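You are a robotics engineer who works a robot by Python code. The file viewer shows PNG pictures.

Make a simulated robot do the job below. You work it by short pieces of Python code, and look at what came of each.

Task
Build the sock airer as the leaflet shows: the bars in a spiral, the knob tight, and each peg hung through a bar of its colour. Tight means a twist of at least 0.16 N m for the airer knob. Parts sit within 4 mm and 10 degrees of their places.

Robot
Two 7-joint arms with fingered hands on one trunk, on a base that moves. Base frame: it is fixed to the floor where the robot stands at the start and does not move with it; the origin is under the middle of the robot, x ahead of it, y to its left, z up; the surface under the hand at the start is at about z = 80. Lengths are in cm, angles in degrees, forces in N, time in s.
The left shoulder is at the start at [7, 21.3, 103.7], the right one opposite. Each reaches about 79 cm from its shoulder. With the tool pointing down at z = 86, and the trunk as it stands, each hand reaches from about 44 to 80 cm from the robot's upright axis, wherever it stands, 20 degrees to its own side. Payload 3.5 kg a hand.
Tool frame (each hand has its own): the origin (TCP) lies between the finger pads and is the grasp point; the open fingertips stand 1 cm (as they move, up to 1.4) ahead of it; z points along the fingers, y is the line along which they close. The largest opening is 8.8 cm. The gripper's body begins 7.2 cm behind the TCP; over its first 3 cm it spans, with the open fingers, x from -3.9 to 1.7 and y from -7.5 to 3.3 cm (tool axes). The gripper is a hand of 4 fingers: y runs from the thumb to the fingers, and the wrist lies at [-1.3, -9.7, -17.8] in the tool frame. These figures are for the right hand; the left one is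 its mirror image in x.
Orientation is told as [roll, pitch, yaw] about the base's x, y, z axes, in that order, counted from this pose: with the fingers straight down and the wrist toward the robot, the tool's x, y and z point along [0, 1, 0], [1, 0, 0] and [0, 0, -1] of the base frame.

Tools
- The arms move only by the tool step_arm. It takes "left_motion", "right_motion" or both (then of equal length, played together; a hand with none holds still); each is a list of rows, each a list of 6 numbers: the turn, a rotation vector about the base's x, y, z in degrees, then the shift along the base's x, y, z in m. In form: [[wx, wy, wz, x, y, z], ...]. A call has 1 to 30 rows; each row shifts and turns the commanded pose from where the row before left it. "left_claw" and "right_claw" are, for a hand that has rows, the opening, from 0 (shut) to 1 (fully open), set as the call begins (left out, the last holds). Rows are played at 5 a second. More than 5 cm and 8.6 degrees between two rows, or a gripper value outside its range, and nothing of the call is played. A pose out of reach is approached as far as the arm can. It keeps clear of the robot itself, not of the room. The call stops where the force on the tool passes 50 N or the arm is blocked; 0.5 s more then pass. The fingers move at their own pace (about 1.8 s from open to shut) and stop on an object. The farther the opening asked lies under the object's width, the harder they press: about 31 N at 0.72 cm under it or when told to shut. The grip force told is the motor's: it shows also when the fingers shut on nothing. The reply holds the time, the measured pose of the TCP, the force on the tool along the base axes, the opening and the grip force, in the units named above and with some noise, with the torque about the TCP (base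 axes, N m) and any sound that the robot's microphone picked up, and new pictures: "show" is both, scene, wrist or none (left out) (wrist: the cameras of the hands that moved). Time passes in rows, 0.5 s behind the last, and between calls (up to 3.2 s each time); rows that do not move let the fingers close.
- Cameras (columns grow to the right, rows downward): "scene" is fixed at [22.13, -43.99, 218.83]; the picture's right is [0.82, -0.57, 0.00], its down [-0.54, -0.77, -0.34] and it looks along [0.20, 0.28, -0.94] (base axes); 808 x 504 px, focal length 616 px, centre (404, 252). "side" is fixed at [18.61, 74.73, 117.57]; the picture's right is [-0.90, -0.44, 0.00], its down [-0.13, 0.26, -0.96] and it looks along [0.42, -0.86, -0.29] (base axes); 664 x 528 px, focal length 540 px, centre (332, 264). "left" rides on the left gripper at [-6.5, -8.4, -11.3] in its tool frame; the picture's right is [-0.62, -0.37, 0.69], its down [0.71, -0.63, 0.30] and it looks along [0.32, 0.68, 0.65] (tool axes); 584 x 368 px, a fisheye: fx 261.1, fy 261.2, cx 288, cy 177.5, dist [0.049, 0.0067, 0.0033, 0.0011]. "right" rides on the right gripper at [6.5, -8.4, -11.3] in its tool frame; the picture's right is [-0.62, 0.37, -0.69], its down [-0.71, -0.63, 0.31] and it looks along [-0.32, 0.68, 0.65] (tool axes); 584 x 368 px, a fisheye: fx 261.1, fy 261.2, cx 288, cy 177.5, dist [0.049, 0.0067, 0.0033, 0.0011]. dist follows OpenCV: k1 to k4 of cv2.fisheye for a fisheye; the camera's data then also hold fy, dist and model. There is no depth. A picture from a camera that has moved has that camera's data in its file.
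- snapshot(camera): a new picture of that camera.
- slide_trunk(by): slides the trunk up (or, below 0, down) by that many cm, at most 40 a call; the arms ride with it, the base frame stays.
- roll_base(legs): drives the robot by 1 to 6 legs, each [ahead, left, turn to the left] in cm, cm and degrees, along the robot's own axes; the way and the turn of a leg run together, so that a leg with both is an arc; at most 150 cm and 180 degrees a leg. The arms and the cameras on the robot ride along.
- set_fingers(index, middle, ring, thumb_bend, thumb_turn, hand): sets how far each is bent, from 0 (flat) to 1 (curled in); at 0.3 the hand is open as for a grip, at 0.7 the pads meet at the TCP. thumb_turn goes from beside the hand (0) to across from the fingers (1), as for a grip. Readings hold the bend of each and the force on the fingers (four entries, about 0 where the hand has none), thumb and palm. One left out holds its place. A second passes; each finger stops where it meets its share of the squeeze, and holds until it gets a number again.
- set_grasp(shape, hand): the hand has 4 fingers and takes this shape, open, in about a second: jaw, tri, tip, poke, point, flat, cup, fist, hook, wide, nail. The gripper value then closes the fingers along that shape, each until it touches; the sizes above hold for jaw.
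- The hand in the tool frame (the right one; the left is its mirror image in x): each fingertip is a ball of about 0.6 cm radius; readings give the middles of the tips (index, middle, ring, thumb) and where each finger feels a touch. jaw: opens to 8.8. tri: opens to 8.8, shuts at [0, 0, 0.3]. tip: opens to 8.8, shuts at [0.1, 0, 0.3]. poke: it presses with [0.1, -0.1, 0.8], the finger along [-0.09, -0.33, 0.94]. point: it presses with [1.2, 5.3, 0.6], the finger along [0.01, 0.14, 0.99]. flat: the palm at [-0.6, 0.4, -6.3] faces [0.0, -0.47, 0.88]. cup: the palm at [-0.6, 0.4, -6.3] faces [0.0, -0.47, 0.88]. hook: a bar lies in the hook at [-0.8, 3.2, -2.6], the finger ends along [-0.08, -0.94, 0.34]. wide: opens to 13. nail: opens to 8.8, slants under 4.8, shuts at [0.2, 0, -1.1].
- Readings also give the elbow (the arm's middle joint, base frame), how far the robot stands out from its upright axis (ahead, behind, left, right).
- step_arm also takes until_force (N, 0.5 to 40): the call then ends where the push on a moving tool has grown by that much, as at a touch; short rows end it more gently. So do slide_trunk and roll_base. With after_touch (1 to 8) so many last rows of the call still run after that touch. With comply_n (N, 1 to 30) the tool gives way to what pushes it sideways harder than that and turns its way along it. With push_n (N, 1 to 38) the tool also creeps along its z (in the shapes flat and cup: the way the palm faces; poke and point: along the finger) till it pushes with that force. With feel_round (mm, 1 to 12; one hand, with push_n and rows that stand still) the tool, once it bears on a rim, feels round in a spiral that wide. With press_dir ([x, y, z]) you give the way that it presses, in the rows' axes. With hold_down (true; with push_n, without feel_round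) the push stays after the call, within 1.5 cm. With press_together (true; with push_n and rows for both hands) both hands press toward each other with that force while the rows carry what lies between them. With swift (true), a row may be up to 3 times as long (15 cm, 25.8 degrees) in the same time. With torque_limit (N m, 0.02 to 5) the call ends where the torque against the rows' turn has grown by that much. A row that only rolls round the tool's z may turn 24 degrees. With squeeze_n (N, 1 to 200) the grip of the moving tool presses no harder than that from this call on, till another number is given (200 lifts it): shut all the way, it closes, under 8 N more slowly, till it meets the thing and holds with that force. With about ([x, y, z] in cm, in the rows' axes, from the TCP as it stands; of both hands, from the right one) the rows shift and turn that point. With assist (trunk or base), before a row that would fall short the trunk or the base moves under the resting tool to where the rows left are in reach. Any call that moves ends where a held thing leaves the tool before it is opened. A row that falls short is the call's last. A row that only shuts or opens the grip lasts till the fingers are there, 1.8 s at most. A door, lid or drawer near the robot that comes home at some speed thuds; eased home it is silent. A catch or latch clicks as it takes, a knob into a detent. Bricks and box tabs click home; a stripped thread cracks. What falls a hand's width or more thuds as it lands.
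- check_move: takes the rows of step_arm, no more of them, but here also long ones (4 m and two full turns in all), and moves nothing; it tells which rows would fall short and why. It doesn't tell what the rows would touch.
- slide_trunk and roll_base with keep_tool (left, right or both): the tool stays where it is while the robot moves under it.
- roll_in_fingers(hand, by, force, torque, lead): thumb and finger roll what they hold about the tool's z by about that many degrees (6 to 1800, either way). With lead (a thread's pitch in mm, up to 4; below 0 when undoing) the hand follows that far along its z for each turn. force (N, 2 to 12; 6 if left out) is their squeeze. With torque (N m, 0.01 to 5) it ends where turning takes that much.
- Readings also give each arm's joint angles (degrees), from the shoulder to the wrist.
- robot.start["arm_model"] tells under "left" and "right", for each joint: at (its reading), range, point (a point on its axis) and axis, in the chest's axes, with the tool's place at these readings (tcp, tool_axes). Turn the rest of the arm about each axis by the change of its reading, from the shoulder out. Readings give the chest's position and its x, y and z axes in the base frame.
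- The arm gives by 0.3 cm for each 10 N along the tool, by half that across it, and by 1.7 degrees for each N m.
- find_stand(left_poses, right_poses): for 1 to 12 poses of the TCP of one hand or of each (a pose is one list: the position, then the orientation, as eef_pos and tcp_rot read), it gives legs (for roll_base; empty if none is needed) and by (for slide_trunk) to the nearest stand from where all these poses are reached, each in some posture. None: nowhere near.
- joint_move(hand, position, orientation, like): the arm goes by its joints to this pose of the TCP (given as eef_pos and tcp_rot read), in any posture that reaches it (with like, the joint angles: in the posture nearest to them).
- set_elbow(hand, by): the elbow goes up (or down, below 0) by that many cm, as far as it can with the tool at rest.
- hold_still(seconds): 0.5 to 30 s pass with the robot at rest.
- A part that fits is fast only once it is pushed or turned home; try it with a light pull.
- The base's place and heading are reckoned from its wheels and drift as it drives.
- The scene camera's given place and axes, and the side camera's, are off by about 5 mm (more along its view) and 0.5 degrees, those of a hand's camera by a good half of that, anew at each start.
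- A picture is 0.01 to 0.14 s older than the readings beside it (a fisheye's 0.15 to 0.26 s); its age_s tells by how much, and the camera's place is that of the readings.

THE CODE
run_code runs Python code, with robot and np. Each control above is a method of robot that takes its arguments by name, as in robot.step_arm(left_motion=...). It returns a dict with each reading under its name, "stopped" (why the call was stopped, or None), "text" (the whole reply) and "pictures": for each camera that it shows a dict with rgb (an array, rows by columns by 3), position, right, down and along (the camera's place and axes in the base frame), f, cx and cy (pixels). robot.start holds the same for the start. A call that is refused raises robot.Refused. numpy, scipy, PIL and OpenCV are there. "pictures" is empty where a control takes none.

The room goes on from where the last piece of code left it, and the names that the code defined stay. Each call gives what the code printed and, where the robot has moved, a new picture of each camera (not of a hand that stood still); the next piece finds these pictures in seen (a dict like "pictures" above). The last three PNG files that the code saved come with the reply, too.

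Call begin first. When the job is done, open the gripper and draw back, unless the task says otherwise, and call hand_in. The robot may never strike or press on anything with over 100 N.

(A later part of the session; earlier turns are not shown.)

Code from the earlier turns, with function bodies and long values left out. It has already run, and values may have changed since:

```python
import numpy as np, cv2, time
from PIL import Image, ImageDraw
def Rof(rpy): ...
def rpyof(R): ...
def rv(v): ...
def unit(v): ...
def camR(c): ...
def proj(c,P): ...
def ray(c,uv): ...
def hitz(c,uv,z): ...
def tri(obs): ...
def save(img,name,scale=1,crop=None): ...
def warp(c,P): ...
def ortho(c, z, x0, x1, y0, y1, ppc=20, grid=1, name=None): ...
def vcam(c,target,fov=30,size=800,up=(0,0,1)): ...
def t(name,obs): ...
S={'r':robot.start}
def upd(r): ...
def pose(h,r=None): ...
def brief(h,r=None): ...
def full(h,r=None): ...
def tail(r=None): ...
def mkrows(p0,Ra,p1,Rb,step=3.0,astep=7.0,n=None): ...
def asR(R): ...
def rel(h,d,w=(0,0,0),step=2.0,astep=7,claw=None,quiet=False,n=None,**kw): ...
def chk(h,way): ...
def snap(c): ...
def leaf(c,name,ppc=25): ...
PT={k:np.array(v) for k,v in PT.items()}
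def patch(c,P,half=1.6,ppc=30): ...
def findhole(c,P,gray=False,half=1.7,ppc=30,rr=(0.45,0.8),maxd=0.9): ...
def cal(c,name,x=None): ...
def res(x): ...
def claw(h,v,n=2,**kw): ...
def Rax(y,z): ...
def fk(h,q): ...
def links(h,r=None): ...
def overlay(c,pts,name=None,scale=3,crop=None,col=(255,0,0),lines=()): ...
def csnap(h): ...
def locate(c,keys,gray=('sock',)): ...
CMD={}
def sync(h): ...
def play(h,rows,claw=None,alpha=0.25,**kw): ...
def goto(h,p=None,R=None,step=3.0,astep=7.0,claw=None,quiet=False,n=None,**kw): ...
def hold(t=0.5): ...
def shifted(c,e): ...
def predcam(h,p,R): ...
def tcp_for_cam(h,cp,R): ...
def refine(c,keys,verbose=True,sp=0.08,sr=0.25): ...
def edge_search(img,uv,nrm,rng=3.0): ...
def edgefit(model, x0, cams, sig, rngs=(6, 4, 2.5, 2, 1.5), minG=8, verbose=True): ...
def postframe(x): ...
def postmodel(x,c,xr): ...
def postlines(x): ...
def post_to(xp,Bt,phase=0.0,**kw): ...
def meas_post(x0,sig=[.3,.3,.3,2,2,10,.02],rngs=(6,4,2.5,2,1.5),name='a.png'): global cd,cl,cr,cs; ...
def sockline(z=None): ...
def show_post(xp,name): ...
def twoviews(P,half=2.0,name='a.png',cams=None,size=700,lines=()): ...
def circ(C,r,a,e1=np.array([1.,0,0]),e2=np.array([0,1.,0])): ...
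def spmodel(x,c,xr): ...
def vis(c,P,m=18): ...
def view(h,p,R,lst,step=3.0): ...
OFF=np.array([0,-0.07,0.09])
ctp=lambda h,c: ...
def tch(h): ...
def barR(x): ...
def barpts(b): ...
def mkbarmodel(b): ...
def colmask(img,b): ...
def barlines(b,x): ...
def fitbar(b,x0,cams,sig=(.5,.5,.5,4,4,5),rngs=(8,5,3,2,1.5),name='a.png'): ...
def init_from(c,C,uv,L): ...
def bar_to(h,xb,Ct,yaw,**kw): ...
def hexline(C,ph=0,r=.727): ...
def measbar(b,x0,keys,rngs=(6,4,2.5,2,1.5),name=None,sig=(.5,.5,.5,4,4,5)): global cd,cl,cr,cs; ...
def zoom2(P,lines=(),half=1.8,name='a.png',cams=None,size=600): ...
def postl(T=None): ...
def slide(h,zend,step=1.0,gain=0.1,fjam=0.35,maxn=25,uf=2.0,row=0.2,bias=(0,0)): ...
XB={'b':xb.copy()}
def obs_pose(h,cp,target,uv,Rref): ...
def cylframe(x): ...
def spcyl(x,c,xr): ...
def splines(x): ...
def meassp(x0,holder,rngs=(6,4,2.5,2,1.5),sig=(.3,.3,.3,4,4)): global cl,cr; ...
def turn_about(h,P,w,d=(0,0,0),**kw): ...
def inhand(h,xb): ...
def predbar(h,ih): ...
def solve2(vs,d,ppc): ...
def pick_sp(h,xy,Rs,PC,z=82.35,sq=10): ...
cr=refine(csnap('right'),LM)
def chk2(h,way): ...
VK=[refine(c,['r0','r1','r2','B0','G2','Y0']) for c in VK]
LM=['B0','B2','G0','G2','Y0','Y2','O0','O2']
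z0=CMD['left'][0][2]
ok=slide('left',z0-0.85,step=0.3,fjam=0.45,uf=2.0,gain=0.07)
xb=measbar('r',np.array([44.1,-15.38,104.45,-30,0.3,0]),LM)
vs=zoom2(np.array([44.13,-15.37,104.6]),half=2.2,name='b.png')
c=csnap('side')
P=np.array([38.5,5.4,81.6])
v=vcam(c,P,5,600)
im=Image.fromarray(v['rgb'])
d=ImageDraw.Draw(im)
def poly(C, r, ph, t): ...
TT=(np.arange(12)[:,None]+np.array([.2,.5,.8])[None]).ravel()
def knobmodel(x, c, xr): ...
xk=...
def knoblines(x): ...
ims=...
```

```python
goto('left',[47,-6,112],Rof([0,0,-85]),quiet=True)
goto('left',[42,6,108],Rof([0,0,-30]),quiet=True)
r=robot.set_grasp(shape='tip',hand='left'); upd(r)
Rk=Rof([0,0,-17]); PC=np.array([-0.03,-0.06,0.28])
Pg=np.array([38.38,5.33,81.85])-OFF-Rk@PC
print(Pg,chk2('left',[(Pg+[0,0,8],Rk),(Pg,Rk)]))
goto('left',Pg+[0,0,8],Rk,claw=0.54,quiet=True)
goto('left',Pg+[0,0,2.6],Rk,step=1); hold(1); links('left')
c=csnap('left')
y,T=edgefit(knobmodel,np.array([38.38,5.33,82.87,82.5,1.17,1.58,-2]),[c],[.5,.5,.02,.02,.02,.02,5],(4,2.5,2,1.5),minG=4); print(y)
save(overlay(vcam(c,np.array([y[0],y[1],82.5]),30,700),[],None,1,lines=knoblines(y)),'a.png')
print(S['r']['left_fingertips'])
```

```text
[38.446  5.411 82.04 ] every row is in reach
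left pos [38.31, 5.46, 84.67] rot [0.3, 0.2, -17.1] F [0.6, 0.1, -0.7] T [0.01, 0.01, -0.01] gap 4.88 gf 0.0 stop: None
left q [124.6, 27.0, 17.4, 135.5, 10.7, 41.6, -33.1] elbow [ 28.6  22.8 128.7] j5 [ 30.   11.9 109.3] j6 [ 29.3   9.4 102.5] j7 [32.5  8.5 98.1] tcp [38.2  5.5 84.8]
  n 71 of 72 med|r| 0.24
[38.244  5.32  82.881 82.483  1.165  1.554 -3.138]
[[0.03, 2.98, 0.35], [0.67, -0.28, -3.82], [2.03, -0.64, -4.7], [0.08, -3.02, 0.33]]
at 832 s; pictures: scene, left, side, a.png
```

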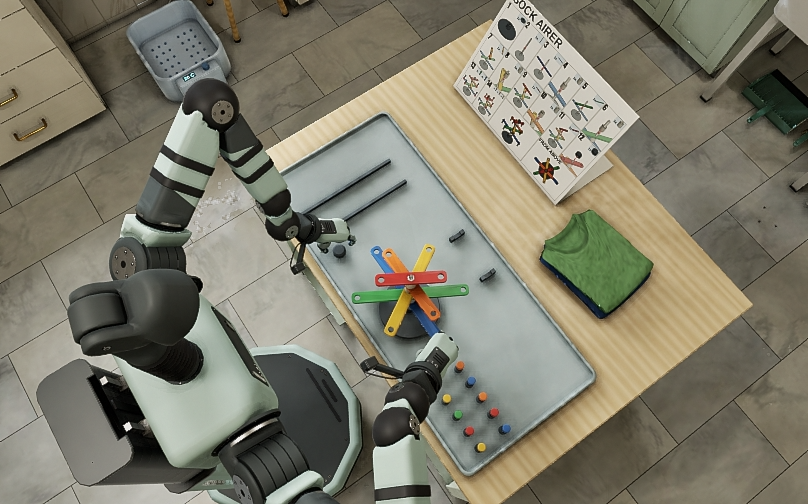

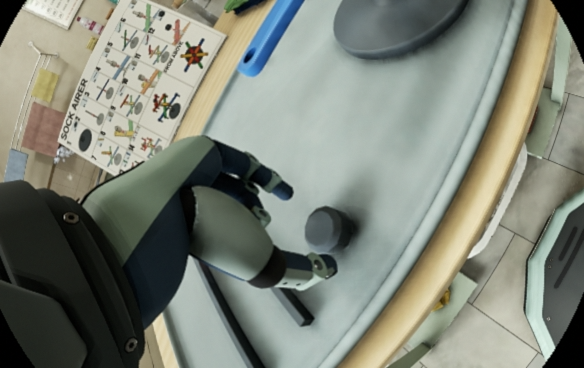

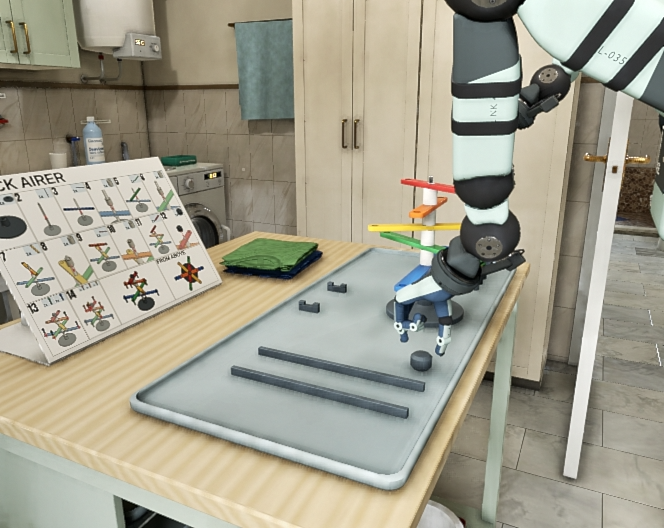

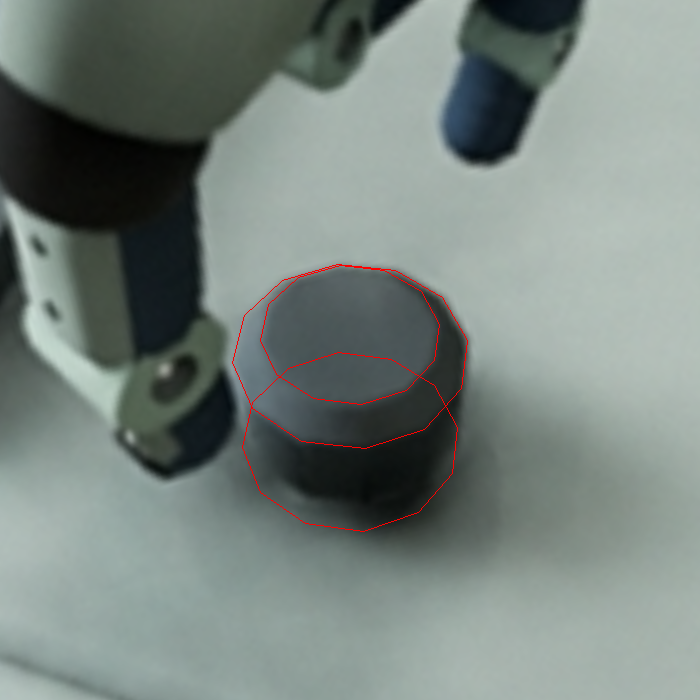

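```python
r=rel('left',[-0.03,-0.09,-2.6],step=0.5,until_force=2.5,alpha=0)
if not r['stopped']:
    hold(.6); c0=csnap('left')
    claw('left',0.0,n=3,squeeze_n=10); hold(1); tch('left'); c1=csnap('left'); pk0=np.array(S['r']['left_eef_pos'])
    rel('left',[0,0,4],step=0.8); hold(1); tch('left'); c2=csnap('left')
    sl=(slice(140,300),slice(230,390))
    save(np.hstack([c['rgb'][sl] for c in (c0,c1,c2)]),'a.png',3)
```

```text
left pos [38.34, 5.36, 81.99] rot [0.2, 0.2, -17.1] F [-0.7, 0.0, -0.8] T [-0.01, -0.02, 0.01] gap 4.88 gf 0.1 stop: None
  ff [4.2, 0.0, 0.1, 0.1, 4.2, 0.0] tips [[0.03, 1.8, 0.42], [0.71, -0.31, -4.64], [2.07, -0.41, -5.31], [-0.03, -2.03, 0.35]] touch [[0.24, 1.49, 0.33], None, None, [0.23, -1.68, 0.32]] meanF [0.54, 0.02, 0.15] T [0.02, 0.0, 0.02]
left pos [38.41, 5.23, 85.98] rot [0.2, 0.2, -17.1] F [-0.2, -0.5, -0.4] T [-0.01, 0.0, 0.01] gap 2.5 gf 5.0 stop: None
  ff [4.1, 0.0, 0.0, 0.1, 4.0, 0.1] tips [[0.03, 1.8, 0.42], [0.71, -0.31, -4.64], [2.07, -0.41, -5.31], [0.1, -2.12, 0.32]] touch [[0.2, 1.51, 0.27], None, None, [0.31, -1.75, 0.3]] meanF [-0.07, -0.05, 0.01] T [0.01, 0.03, -0.02]
at 840 s; pictures: scene, left, side, a.png
```

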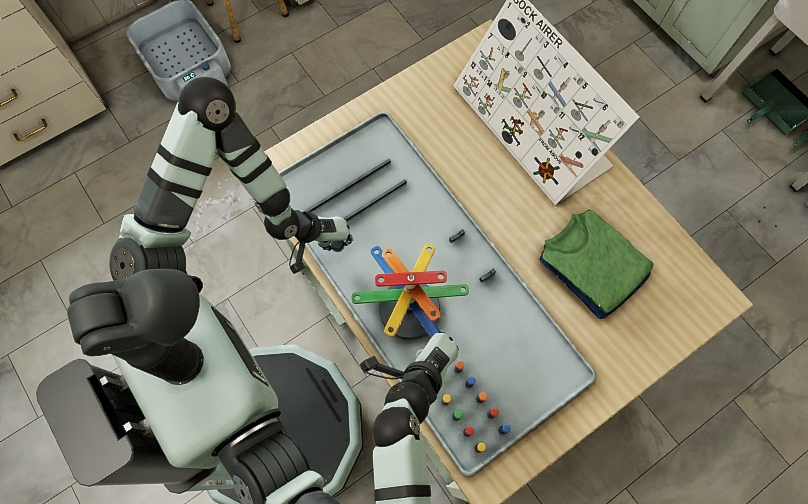

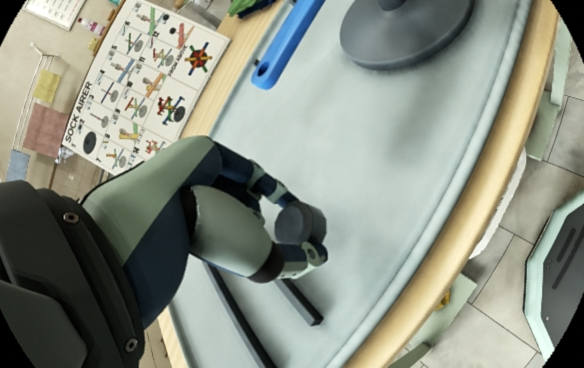

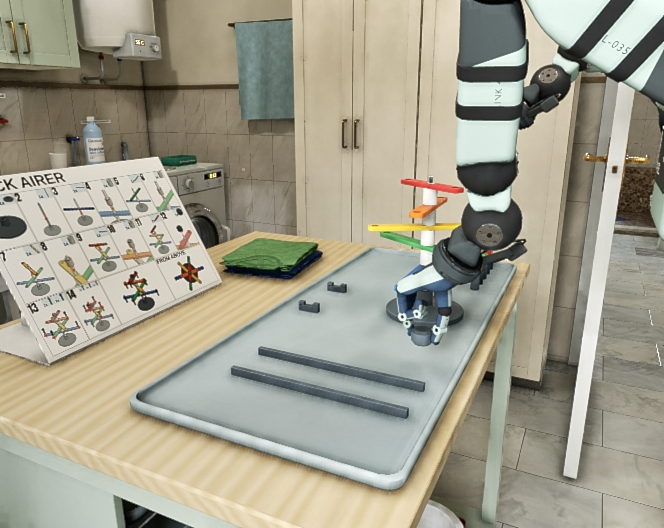

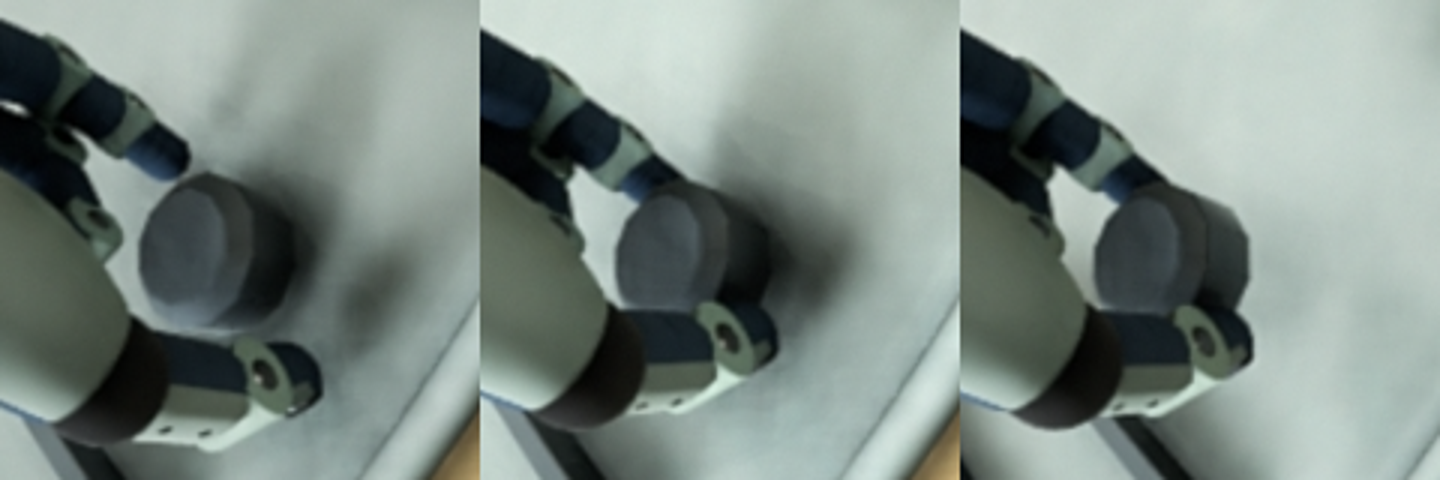

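```python
def knobpts(x,pts):
    Rt=rv([-x[4],x[3],0]); return pts@Rt.T+x[:3]
KR=dict(rt=1.165,rs=1.57,hs=0.39,hb=1.9)
def knob2(x,c,xr):
    # x: top centre, tilt toward x, tilt toward y, phase
    v=np.array(c['position'])-xr[:3]; az=np.degrees(np.arctan2(v[1],v[0])); el=np.degrees(np.arctan2(v[2],np.hypot(v[0],v[1])))
    ang=(xr[5]+30*TT-az+180)%360-180
    t1=TT if el>25 else TT[np.abs(ang)<80]
    t2=TT if el>50 else TT[np.abs(ang)<100]
    t3=TT[np.abs(ang)<70]
    f=lambda e: knobpts(x,np.vstack([poly([0,0,0],KR['rt'],x[5],t1+e),poly([0,0,-KR['hs']],KR['rs'],x[5],t2+e),poly([0,0,-KR['hb']],KR['rs'],x[5],t3+e)]))
    return f(0),f(.05)
def knoblines2(x):
    t=np.arange(0,12.01,1)
    return [knobpts(x,poly([0,0,z],r,x[5],t)) for z,r in ((0,KR['rt']),(-KR['hs'],KR['rs']),(-KR['hb'],KR['rs']))]
ims=[]
for cc,z in ((c0,82.87),(c1,82.87),(c2,86.85)):
    y,T=edgefit(knob2,np.array([38.3,5.3,z,0,0,-2]),[cc],[.5,.5,.05,4,4,8],(4,2.5,2,1.5),minG=3); print(y)
    ims.append(overlay(vcam(cc,y[:3]-[0,0,1],22,450),[],None,1,lines=knoblines2(y)))
save(np.hstack(ims),'a.png')
p,R=pose('left'); print(R.T@(y[:3]-p-OFF))
```

```text
n 68 of 68 med|r| 0.34
[38.517  5.427 82.539 -4.756 -0.186 -4.687]
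  n 67 of 70 med|r| 0.31
[38.545  5.571 82.535 -0.7   -2.196 -0.189]
  n 64 of 70 med|r| 0.34
[38.862  5.562 86.366 -1.598 -2.026 -3.116]
[ 0.512  0.325 -0.316]
at 840 s; pictures: a.png
```

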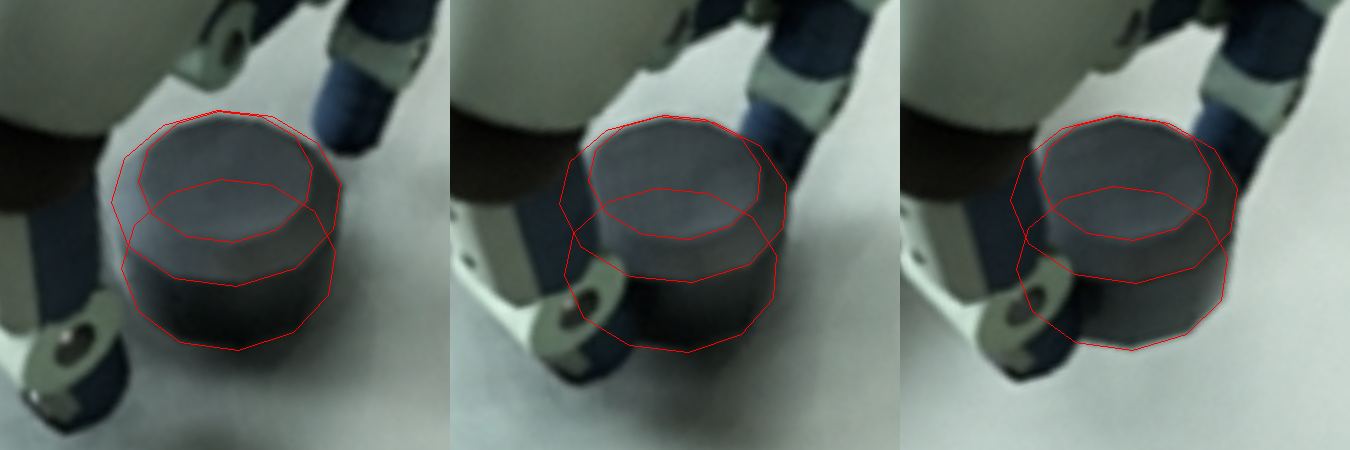

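```python
def avgsnap(h,n=5):
    ims=[np.array(snap(h)['rgb'],float) for _ in range(n-1)]; c=csnap(h); c['rgb']=np.mean(ims+[c['rgb']],0).astype(np.uint8); return c
cd=avgsnap('side'); cr=refine(avgsnap('right'),LM); cl=refine(avgsnap('left'),LM)
y,T=edgefit(knob2,np.array([38.5,5.4,86.7,0,0,-2]),[cl,cr,cd],[.5,.5,.5,4,4,8],(4,2.5,2,1.5),minG=3); print(y)
ims=[np.vstack([vcam(cc,y[:3]-[0,0,1],np.degrees(7/np.linalg.norm(cc['position']-y[:3])),450)['rgb'],overlay(vcam(cc,y[:3]-[0,0,1],np.degrees(7/np.linalg.norm(cc['position']-y[:3])),450),[],None,1,lines=knoblines2(y))]) for cc in (cl,cr,cd)]
save(np.hstack(ims),'a.png')
p,R=pose('left'); print(R.T@(y[:3]-p-OFF))
```

```text
refine ['B0', 'B2', 'G0', 'G2', 'Y2'] [ 0.052 -0.02  -0.026  0.072  0.     0.12 ] maxres 4.4
no landmarks
  n 62 of 68 med|r| 0.57
  n 70 of 70 med|r| 0.27
  n 50 of 50 med|r| 0.31
[38.514  5.464 86.745 -1.75  -1.961 -8.328]
[ 0.317  0.02  -0.694]
at 840 s; pictures: a.png
```

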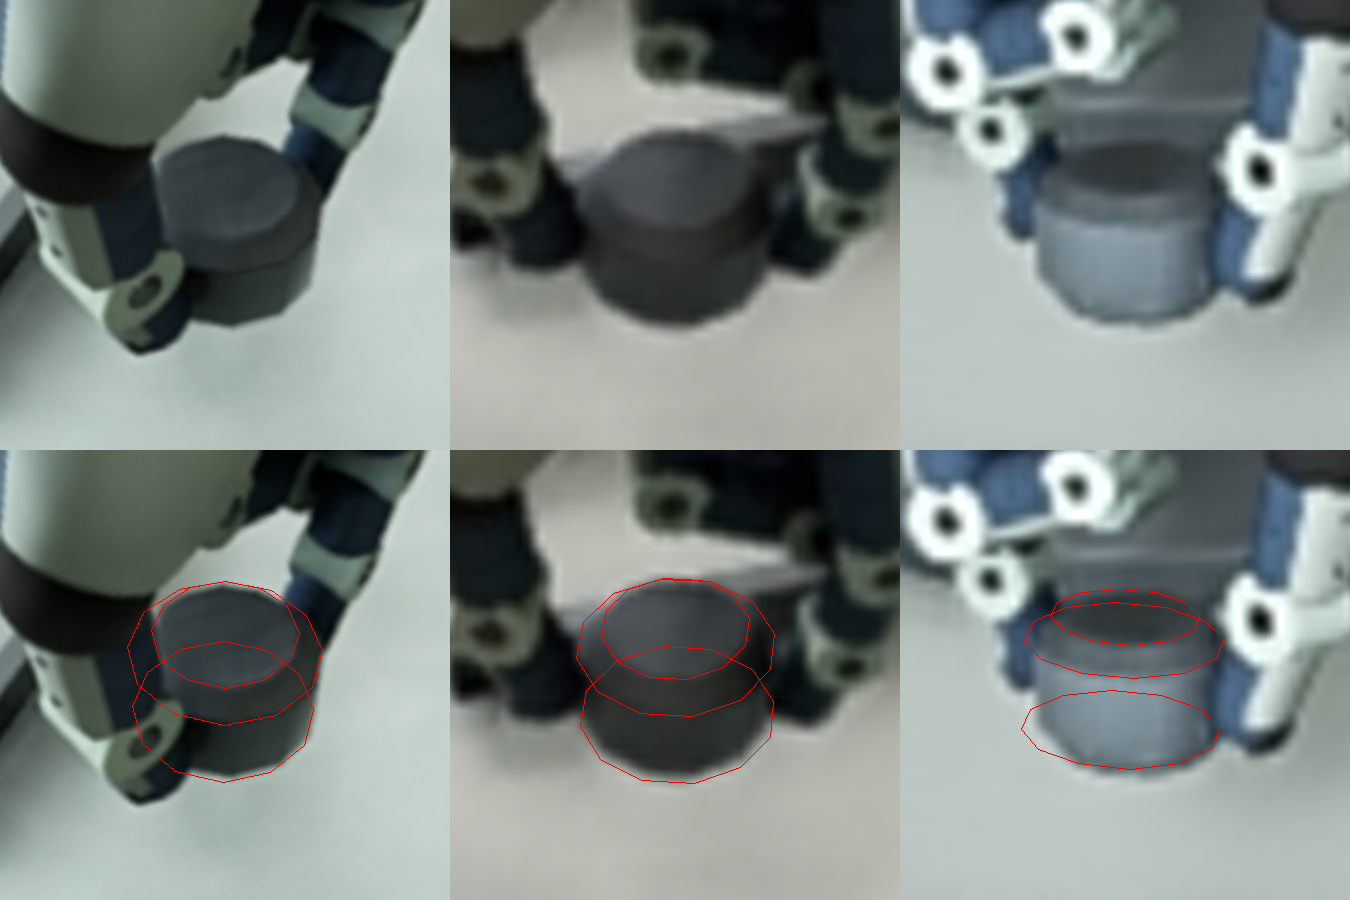

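```python
rel('left',[0,0,-3.2],step=0.8,quiet=True,alpha=0)
r=rel('left',[0,0,-1.0],step=0.2,until_force=2.0,alpha=0); hold(.5)
claw('left',0.54,n=4); hold(.5)
rel('left',[0.08,0.25,4],step=1,quiet=True)
r=robot.set_grasp(shape='tri',hand='left'); upd(r)
claw('left',0.54,n=5); hold(.6)
KR.update(rt=1.12,rs=1.53,hs=0.39,hb=1.85)
cd=avgsnap('side'); cr=refine(avgsnap('right'),LM); cl=avgsnap('left')
y,T=edgefit(knob2,np.array([38.5,5.45,82.7,0,0,-4]),[cl,cr,cd],[.5,.5,.2,.2,.2,8],(4,2.5,2,1.5),minG=3); print(y)
ims=[overlay(vcam(cc,y[:3]-[0,0,1],np.degrees(7/np.linalg.norm(cc['position']-y[:3])),450),[],None,1,lines=knoblines2(y)) for cc in (cl,cr,cd)]
save(np.hstack(ims),'a.png')
p,R=pose('left'); print(p,R.T@(y[:3]-p-OFF),S['r']['left_fingertips'])
y1,T=edgefit(knob2,y,[cl],[.5,.5,.005,.2,.2,8],(2.5,2,1.5),minG=3); print(y1,R.T@(y1[:3]-p-OFF))
```

```text
left pos [38.4, 5.35, 81.97] rot [0.3, 0.2, -17.1] F [-0.3, 0.9, 0.4] T [-0.01, 0.0, -0.03] gap 2.4 gf 4.4 stop: stopped in row 5 (left hand): the force on the tool changed by as much as was asked; the commanded pose now lies on the row's line, as far along as the tool got
refine ['B0', 'B2', 'G0', 'G2', 'Y2'] [ 0.049 -0.021 -0.035  0.075 -0.003  0.12 ] maxres 4.6
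  n 86 of 86 med|r| 0.56
  n 70 of 70 med|r| 0.6
  n 70 of 70 med|r| 0.27
[38.378  5.474 82.777 -2.368  0.1   -4.09 ]
[38.54  5.57 85.89] [-0.084 -0.136  3.203] [[-0.62, 3.0, 0.3], [0.73, 2.95, 0.32], [2.14, -0.7, -4.56], [0.02, -3.06, 0.35]]
  n 85 of 85 med|r| 0.48
[38.372  5.464 82.778 -2.414  0.083 -5.222] [-0.095 -0.139  3.202]
at 852 s; pictures: scene, left, side, a.png
```

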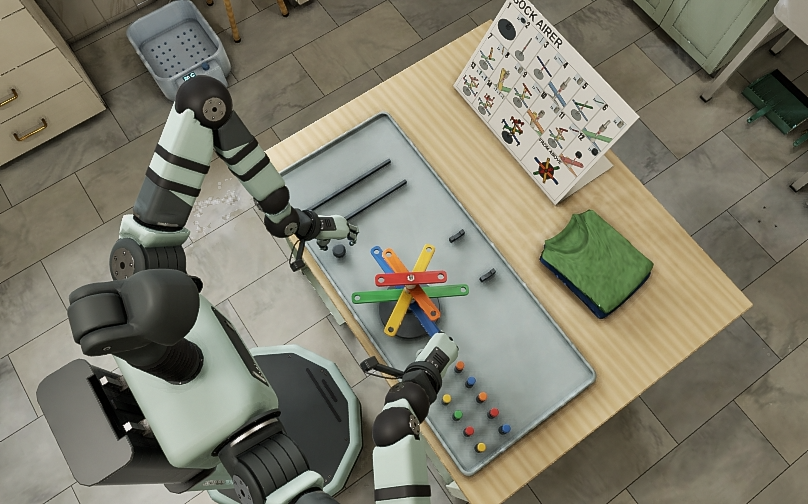

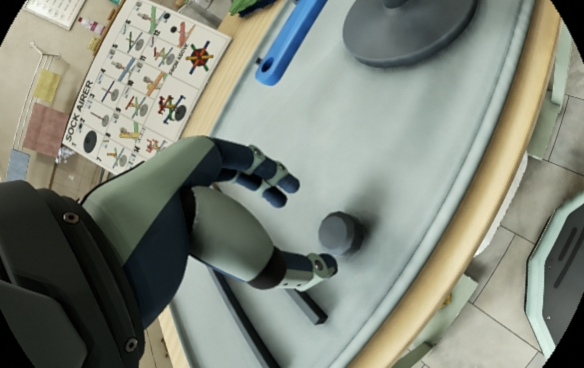

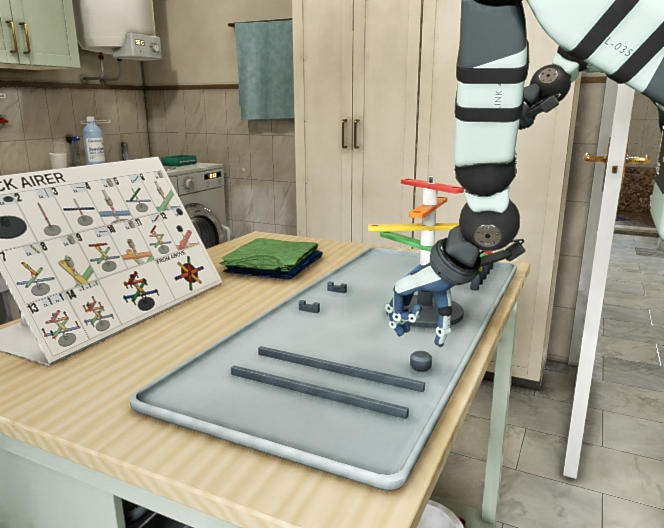

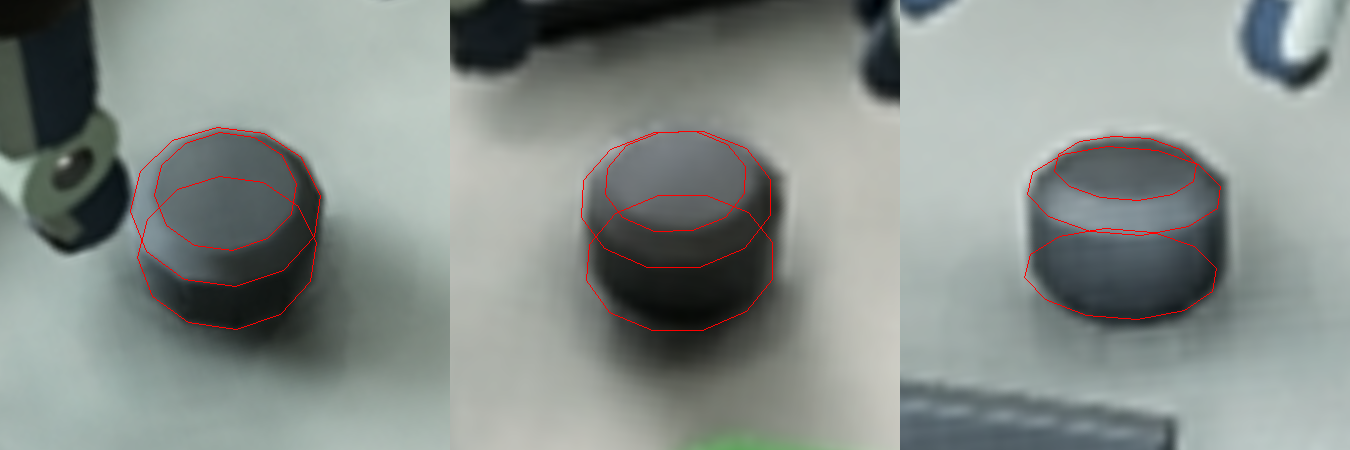

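```python
r=rel('left',[-0.1,-0.06,-3.85],step=0.5,until_force=2.5,alpha=0)
if not r['stopped']:
    hold(.6); c0=csnap('left')
    claw('left',0.0,n=3,squeeze_n=14); hold(1); tch('left'); c1=csnap('left'); pk0=np.array(S['r']['left_eef_pos'])
    rel('left',[0,0,4],step=0.8); hold(1); tch('left'); c2=csnap('left')
    sl=(slice(140,300),slice(230,390))
    save(np.hstack([c['rgb'][sl] for c in (c0,c1,c2)]),'a.png',3)
```

```text
left pos [38.45, 5.46, 82.12] rot [0.2, 0.2, -17.1] F [-0.1, 0.2, 0.0] T [0.0, 0.0, -0.02] gap 4.71 gf 0.3 stop: None
  ff [5.8, 7.3, 0.0, 0.1, 13.4, 0.0] tips [[-0.8, 1.59, 0.44], [0.74, 1.7, 0.3], [2.14, -0.46, -5.55], [0.03, -1.9, 0.2]] touch [[-0.58, 1.28, 0.28], [0.55, 1.39, 0.35], None, [0.01, -1.58, 0.21]] meanF [0.3, 0.04, -0.03] T [0.02, -0.01, 0.04]
left pos [38.48, 5.32, 86.06] rot [0.2, 0.2, -17.1] F [-0.5, 0.5, -0.4] T [-0.01, 0.01, 0.03] gap 2.29 gf 14.1 stop: None
  ff [6.1, 7.1, 0.1, 0.0, 13.2, 0.1] tips [[-0.8, 1.59, 0.44], [0.74, 1.7, 0.3], [2.14, -0.46, -5.55], [-0.15, -1.92, 0.12]] touch [[-0.68, 1.32, 0.19], [0.54, 1.43, 0.32], None, [-0.14, -1.63, 0.21]] meanF [0.0, -0.23, 0.15] T [0.02, 0.03, 0.0]
at 860 s; pictures: scene, left, side, a.png
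```

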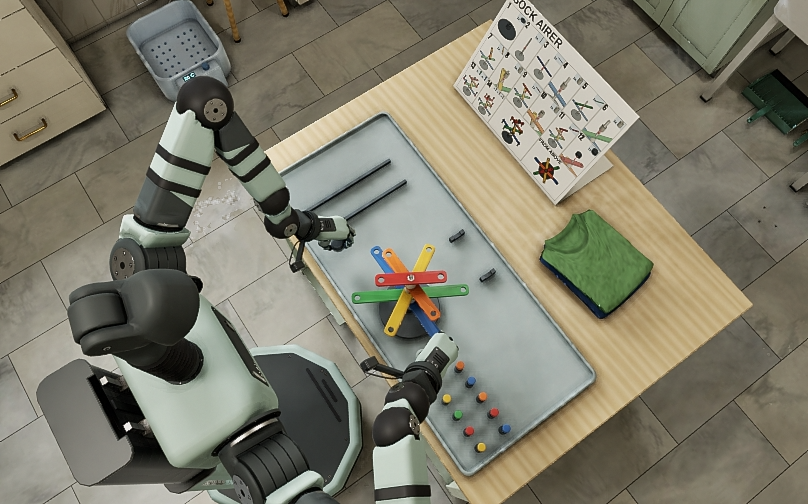

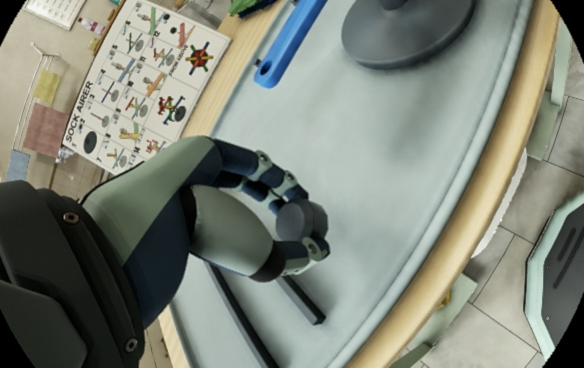

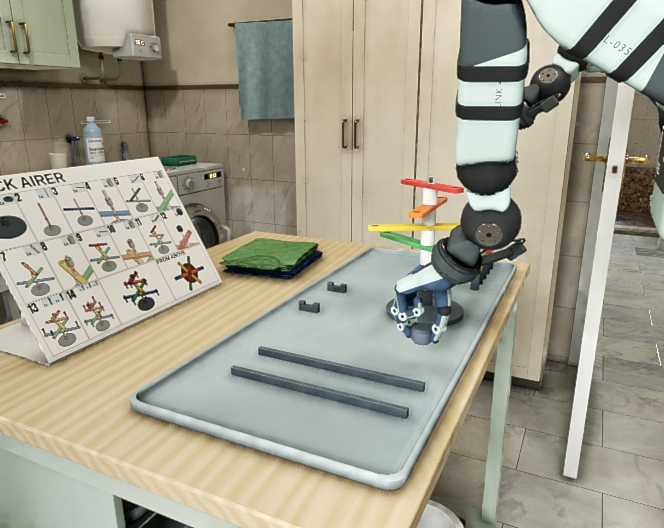

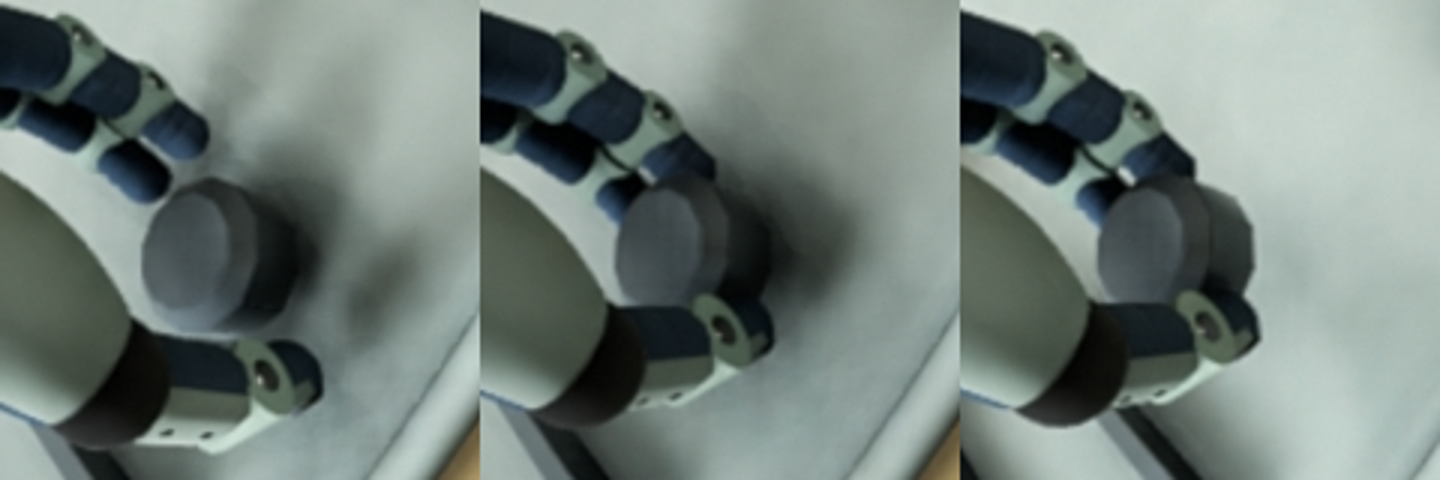

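```python
goto('left',[40,6,111],Rof([0,0,-30]),quiet=True)
Rk=Rof([0,0,-40])
print(chk2('left',[(np.array([44.2,-15.3,110]),Rk),(np.array([44.2,-15.3,106]),Rk),(np.array([44.2,-15.3,106]),Rof([0,0,-130]))]))
goto('left',[43,-8,111],Rk,quiet=True)
Pt=np.array([44.13,-15.37,108.2])-OFF-Rk@np.array([0,-0.13,0])
goto('left',Pt,Rk,step=1.0); hold(1); links('left')
LM=['B0','B2','G0','G2','Y0','Y2','O0','O2','R0','R2']
def measknob(x0,name='a.png',half=3.0):
    global cl,cr,cd
    cd=avgsnap('side',3); cr=refine(avgsnap('right',3),LM,False); cl=refine(avgsnap('left',3),LM,False)
    y,T=edgefit(knob2,x0,[cl,cr,cd],[.4,.4,.3,2,2,10],(4,2.5,2,1.5),minG=3); print('knob',y,'bottom',knobpts(y,np.array([[0,0,-2.25]]))[0])
    P=y[:3]-[0,0,2]
    vv=[vcam(cc,P,np.degrees(2*half/np.linalg.norm(cc['position']-P)),450) for cc in (cl,cr,cd)]
    ax=[np.array([[44.13,-15.37,103],[44.13,-15.37,105.5]]),knobpts(y,np.array([[0,0,0],[0,0,-2.25]]))]
    save(np.hstack([np.vstack([v['rgb'],overlay(v,[],None,1,lines=knoblines2(y)+ax)]) for v in vv]),name)
    return y
yk=measknob(np.array([44.13,-15.37,108.8,0,0,-27]))
```

```text
every row is in reach
left pos [44.45, -15.4, 108.14] rot [-0.1, -0.3, -40.1] F [0.2, -0.3, -0.1] T [0.0, -0.01, 0.0] gap 2.29 gf 13.8 stop: None
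left q [142.0, 12.3, 58.7, 108.5, 35.2, -9.8, -25.5] elbow [ 24.4  14.  138.2] j5 [ 33.3  -5.2 131. ] j6 [ 37.6  -8.2 126. ] j7 [ 40.1 -10.3 121.6] tcp [ 44.2 -15.5 108.3]
  n 55 of 70 med|r| 0.82
  n 47 of 50 med|r| 0.75
  n 49 of 50 med|r| 0.92
knob [ 43.744 -15.558 109.036   5.349   6.031 -28.959] bottom [ 43.534 -15.794 106.809]
at 868 s; pictures: scene, left, side, a.png
```

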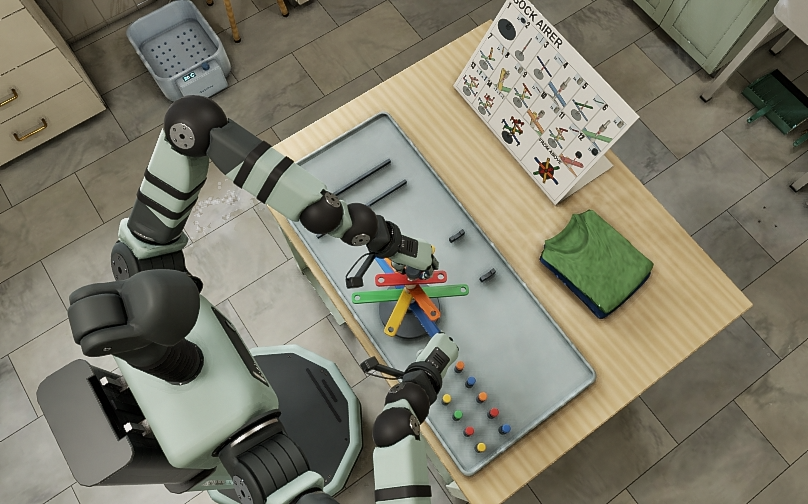

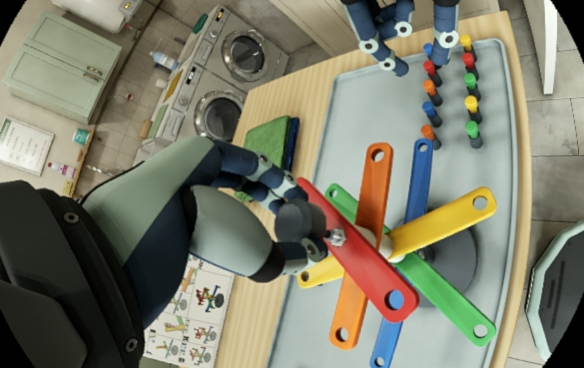

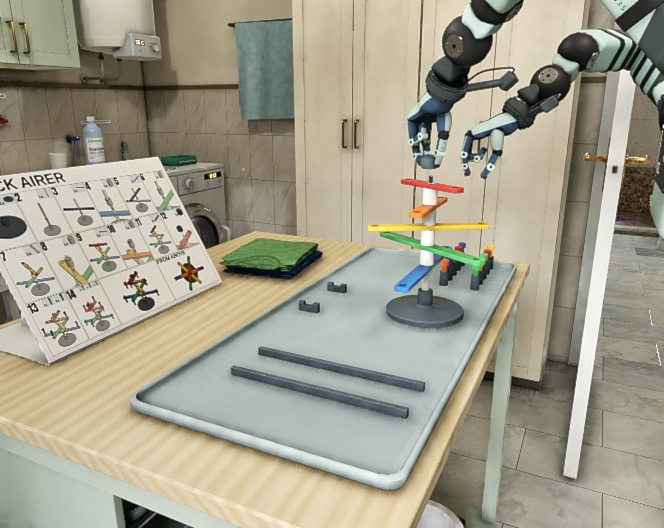

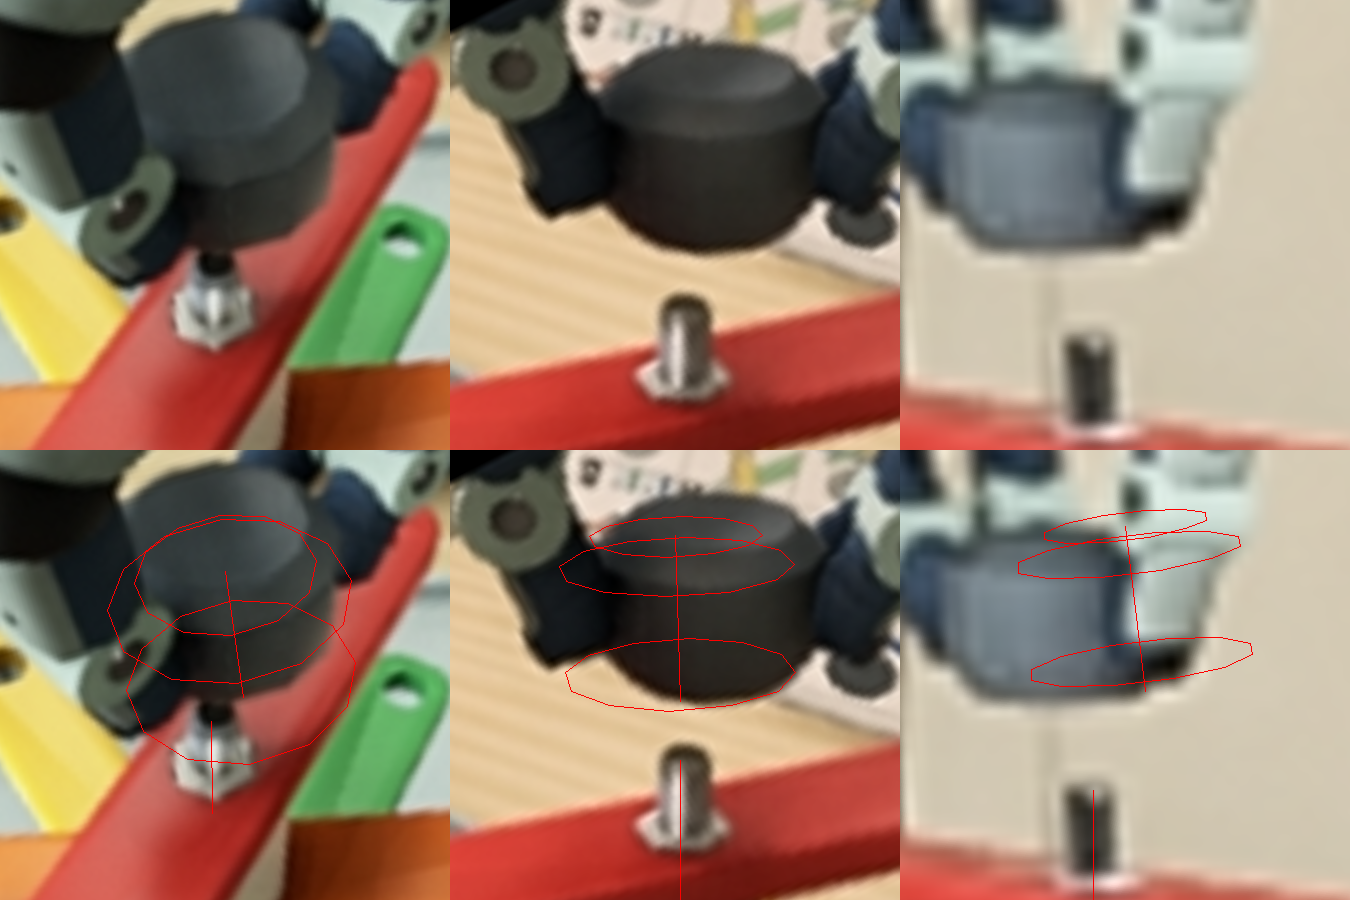

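```python
rel('left',[-0.4,0.1,-0.5],n=3,quiet=True,alpha=0); hold(1); print(S['r']['left_eef_pos'])
KR.update(rt=1.13,rs=1.52,hs=0.39,hb=1.83,H=2.2)
def knob2(x,c,xr):
    v=np.array(c['position'])-xr[:3]; az=np.degrees(np.arctan2(v[1],v[0])); el=np.degrees(np.arctan2(v[2],np.hypot(v[0],v[1])))
    ang=(xr[5]+30*TT-az+180)%360-180
    t1=TT if el>20 else TT[np.abs(ang)>100]
    t2=TT if el>50 else TT[np.abs(ang)<80]
    t3=TT[np.abs(ang)<65]
    lo=(KR['rs'],KR['hb']) if el>38 else (KR['rt'],KR['H'])
    f=lambda e: knobpts(x,np.vstack([poly([0,0,0],KR['rt'],x[5],t1+e),poly([0,0,-KR['hs']],KR['rs'],x[5],t2+e),poly([0,0,-lo[1]],lo[0],x[5],t3+e)]))
    return f(0),f(.05)
def knoblines2(x):
    t=np.arange(0,12.01,1)
    return [knobpts(x,poly([0,0,z],r,x[5],t)) for z,r in ((0,KR['rt']),(-KR['hs'],KR['rs']),(-KR['hb'],KR['rs']),(-KR['H'],KR['rt']))]
yk=measknob(np.array([44.17,-15.4,108.45,0,0,-29]))
```

```text
[43.83, -15.33, 107.64]
  n 61 of 65 med|r| 0.36
  n 64 of 65 med|r| 0.27
  n 45 of 45 med|r| 0.23
knob [ 44.136 -15.38  108.475  -1.598  -0.382 -26.934] bottom [ 44.198 -15.365 106.226]
at 870 s; pictures: scene, left, side, a.png
```

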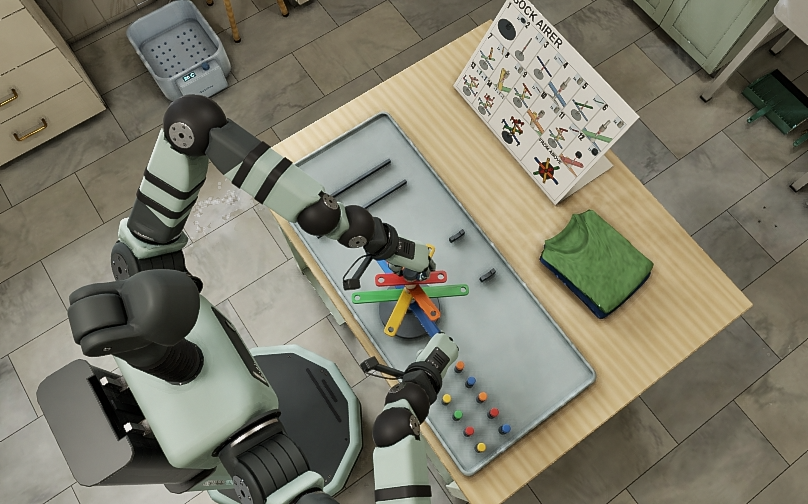

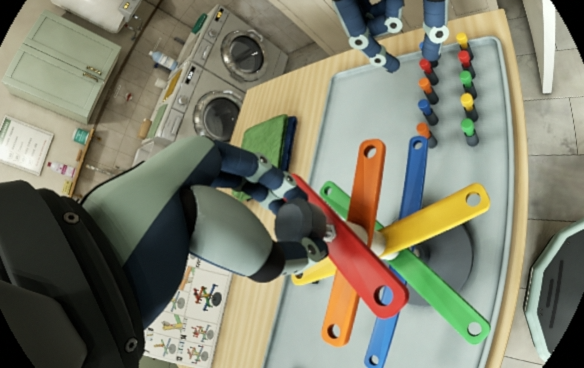

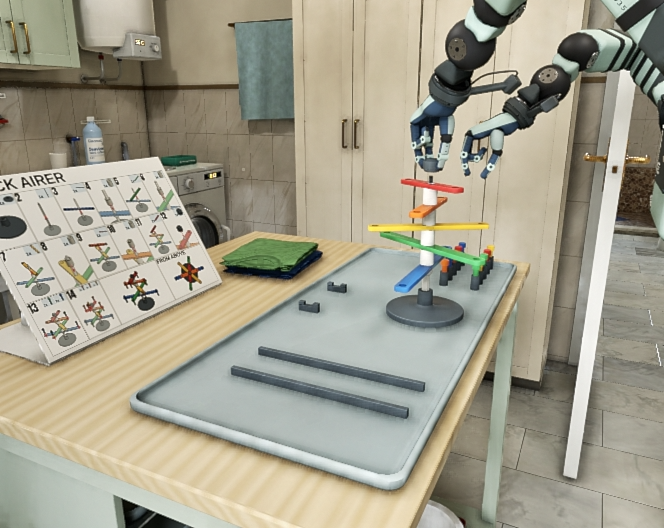

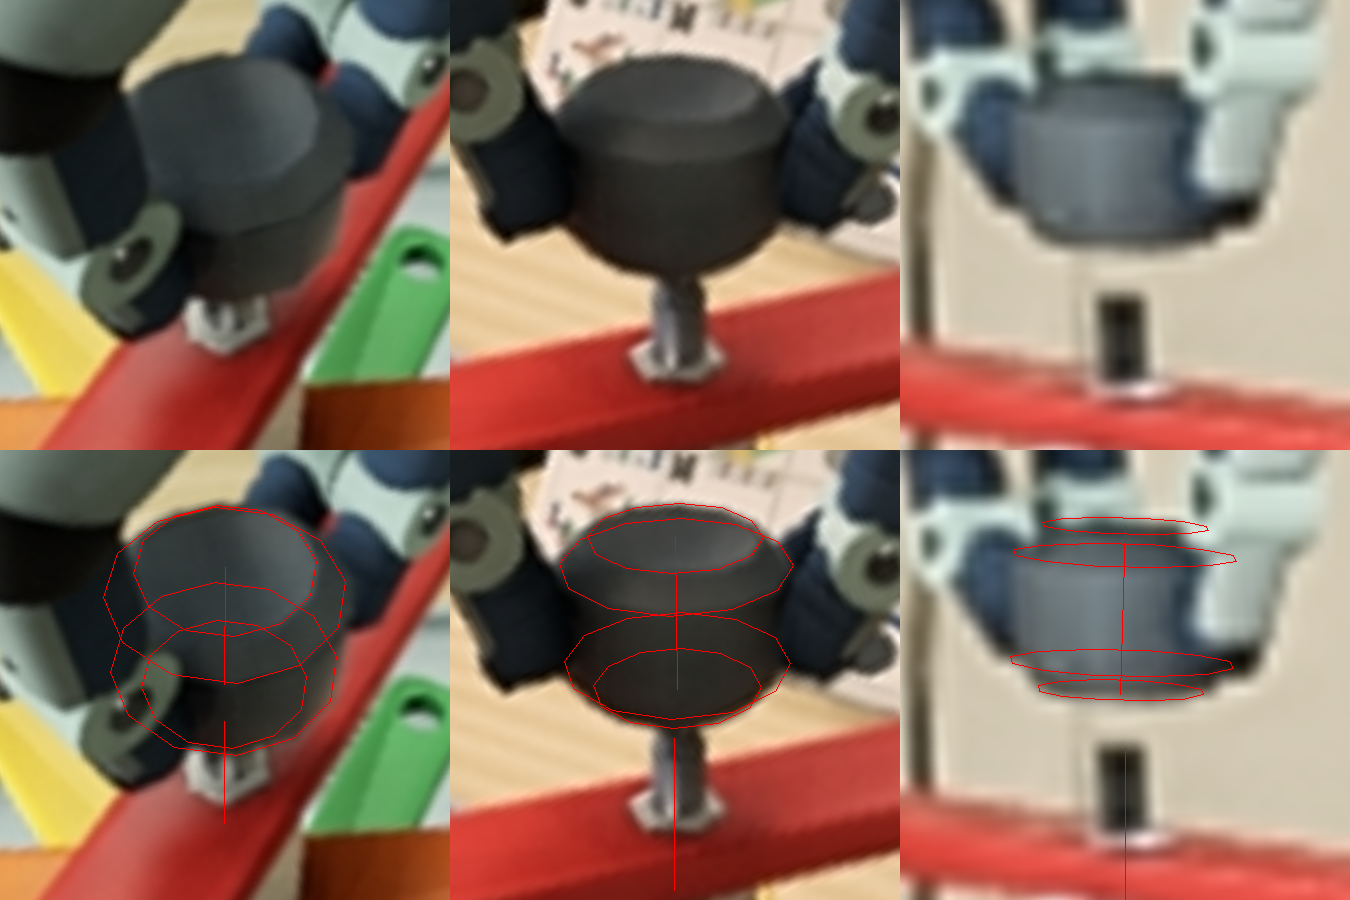

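```python
rel('left',[0,-0.02,-0.45],n=2,quiet=True,alpha=0)
r=rel('left',[0,0,-1.0],step=0.1,until_force=2.0,alpha=0); hold(1); tch('left'); print(S['r']['left_eef_pos'],CMD['left'][0])
yk=measknob(np.array([44.14,-15.38,S['r']['left_eef_pos'][2]+0.83,0,0,-27]))
```

```text
left pos [44.01, -15.41, 106.35] rot [-0.1, -0.3, -40.1] F [0.8, -0.2, -1.2] T [0.0, -0.01, 0.01] gap 2.21 gf 14.3 stop: stopped in row 9 (left hand): the force on the tool changed by as much as was asked; the commanded pose now lies on the row's line, as far along as the tool got
  ff [7.0, 8.5, 0.0, 0.1, 13.0, 0.0] tips [[-0.71, 1.6, 0.34], [0.74, 1.7, 0.3], [2.14, -0.46, -5.55], [0.07, -1.95, 0.25]] touch [[-0.48, 1.36, 0.18], [0.54, 1.37, 0.32], None, [0.09, -1.51, 0.12]] meanF [0.64, 0.06, -1.33] T [-0.01, -0.03, -0.01]
[44.01, -15.41, 106.35] [ 44.01 -15.41 106.35]
  n 61 of 65 med|r| 0.52
  n 64 of 65 med|r| 0.35
  n 43 of 43 med|r| 0.22
knob [ 44.205 -15.435 107.226  -0.833   0.631 -29.245] bottom [ 44.238 -15.46  104.976]
at 874 s; pictures: scene, left, side, a.png
```

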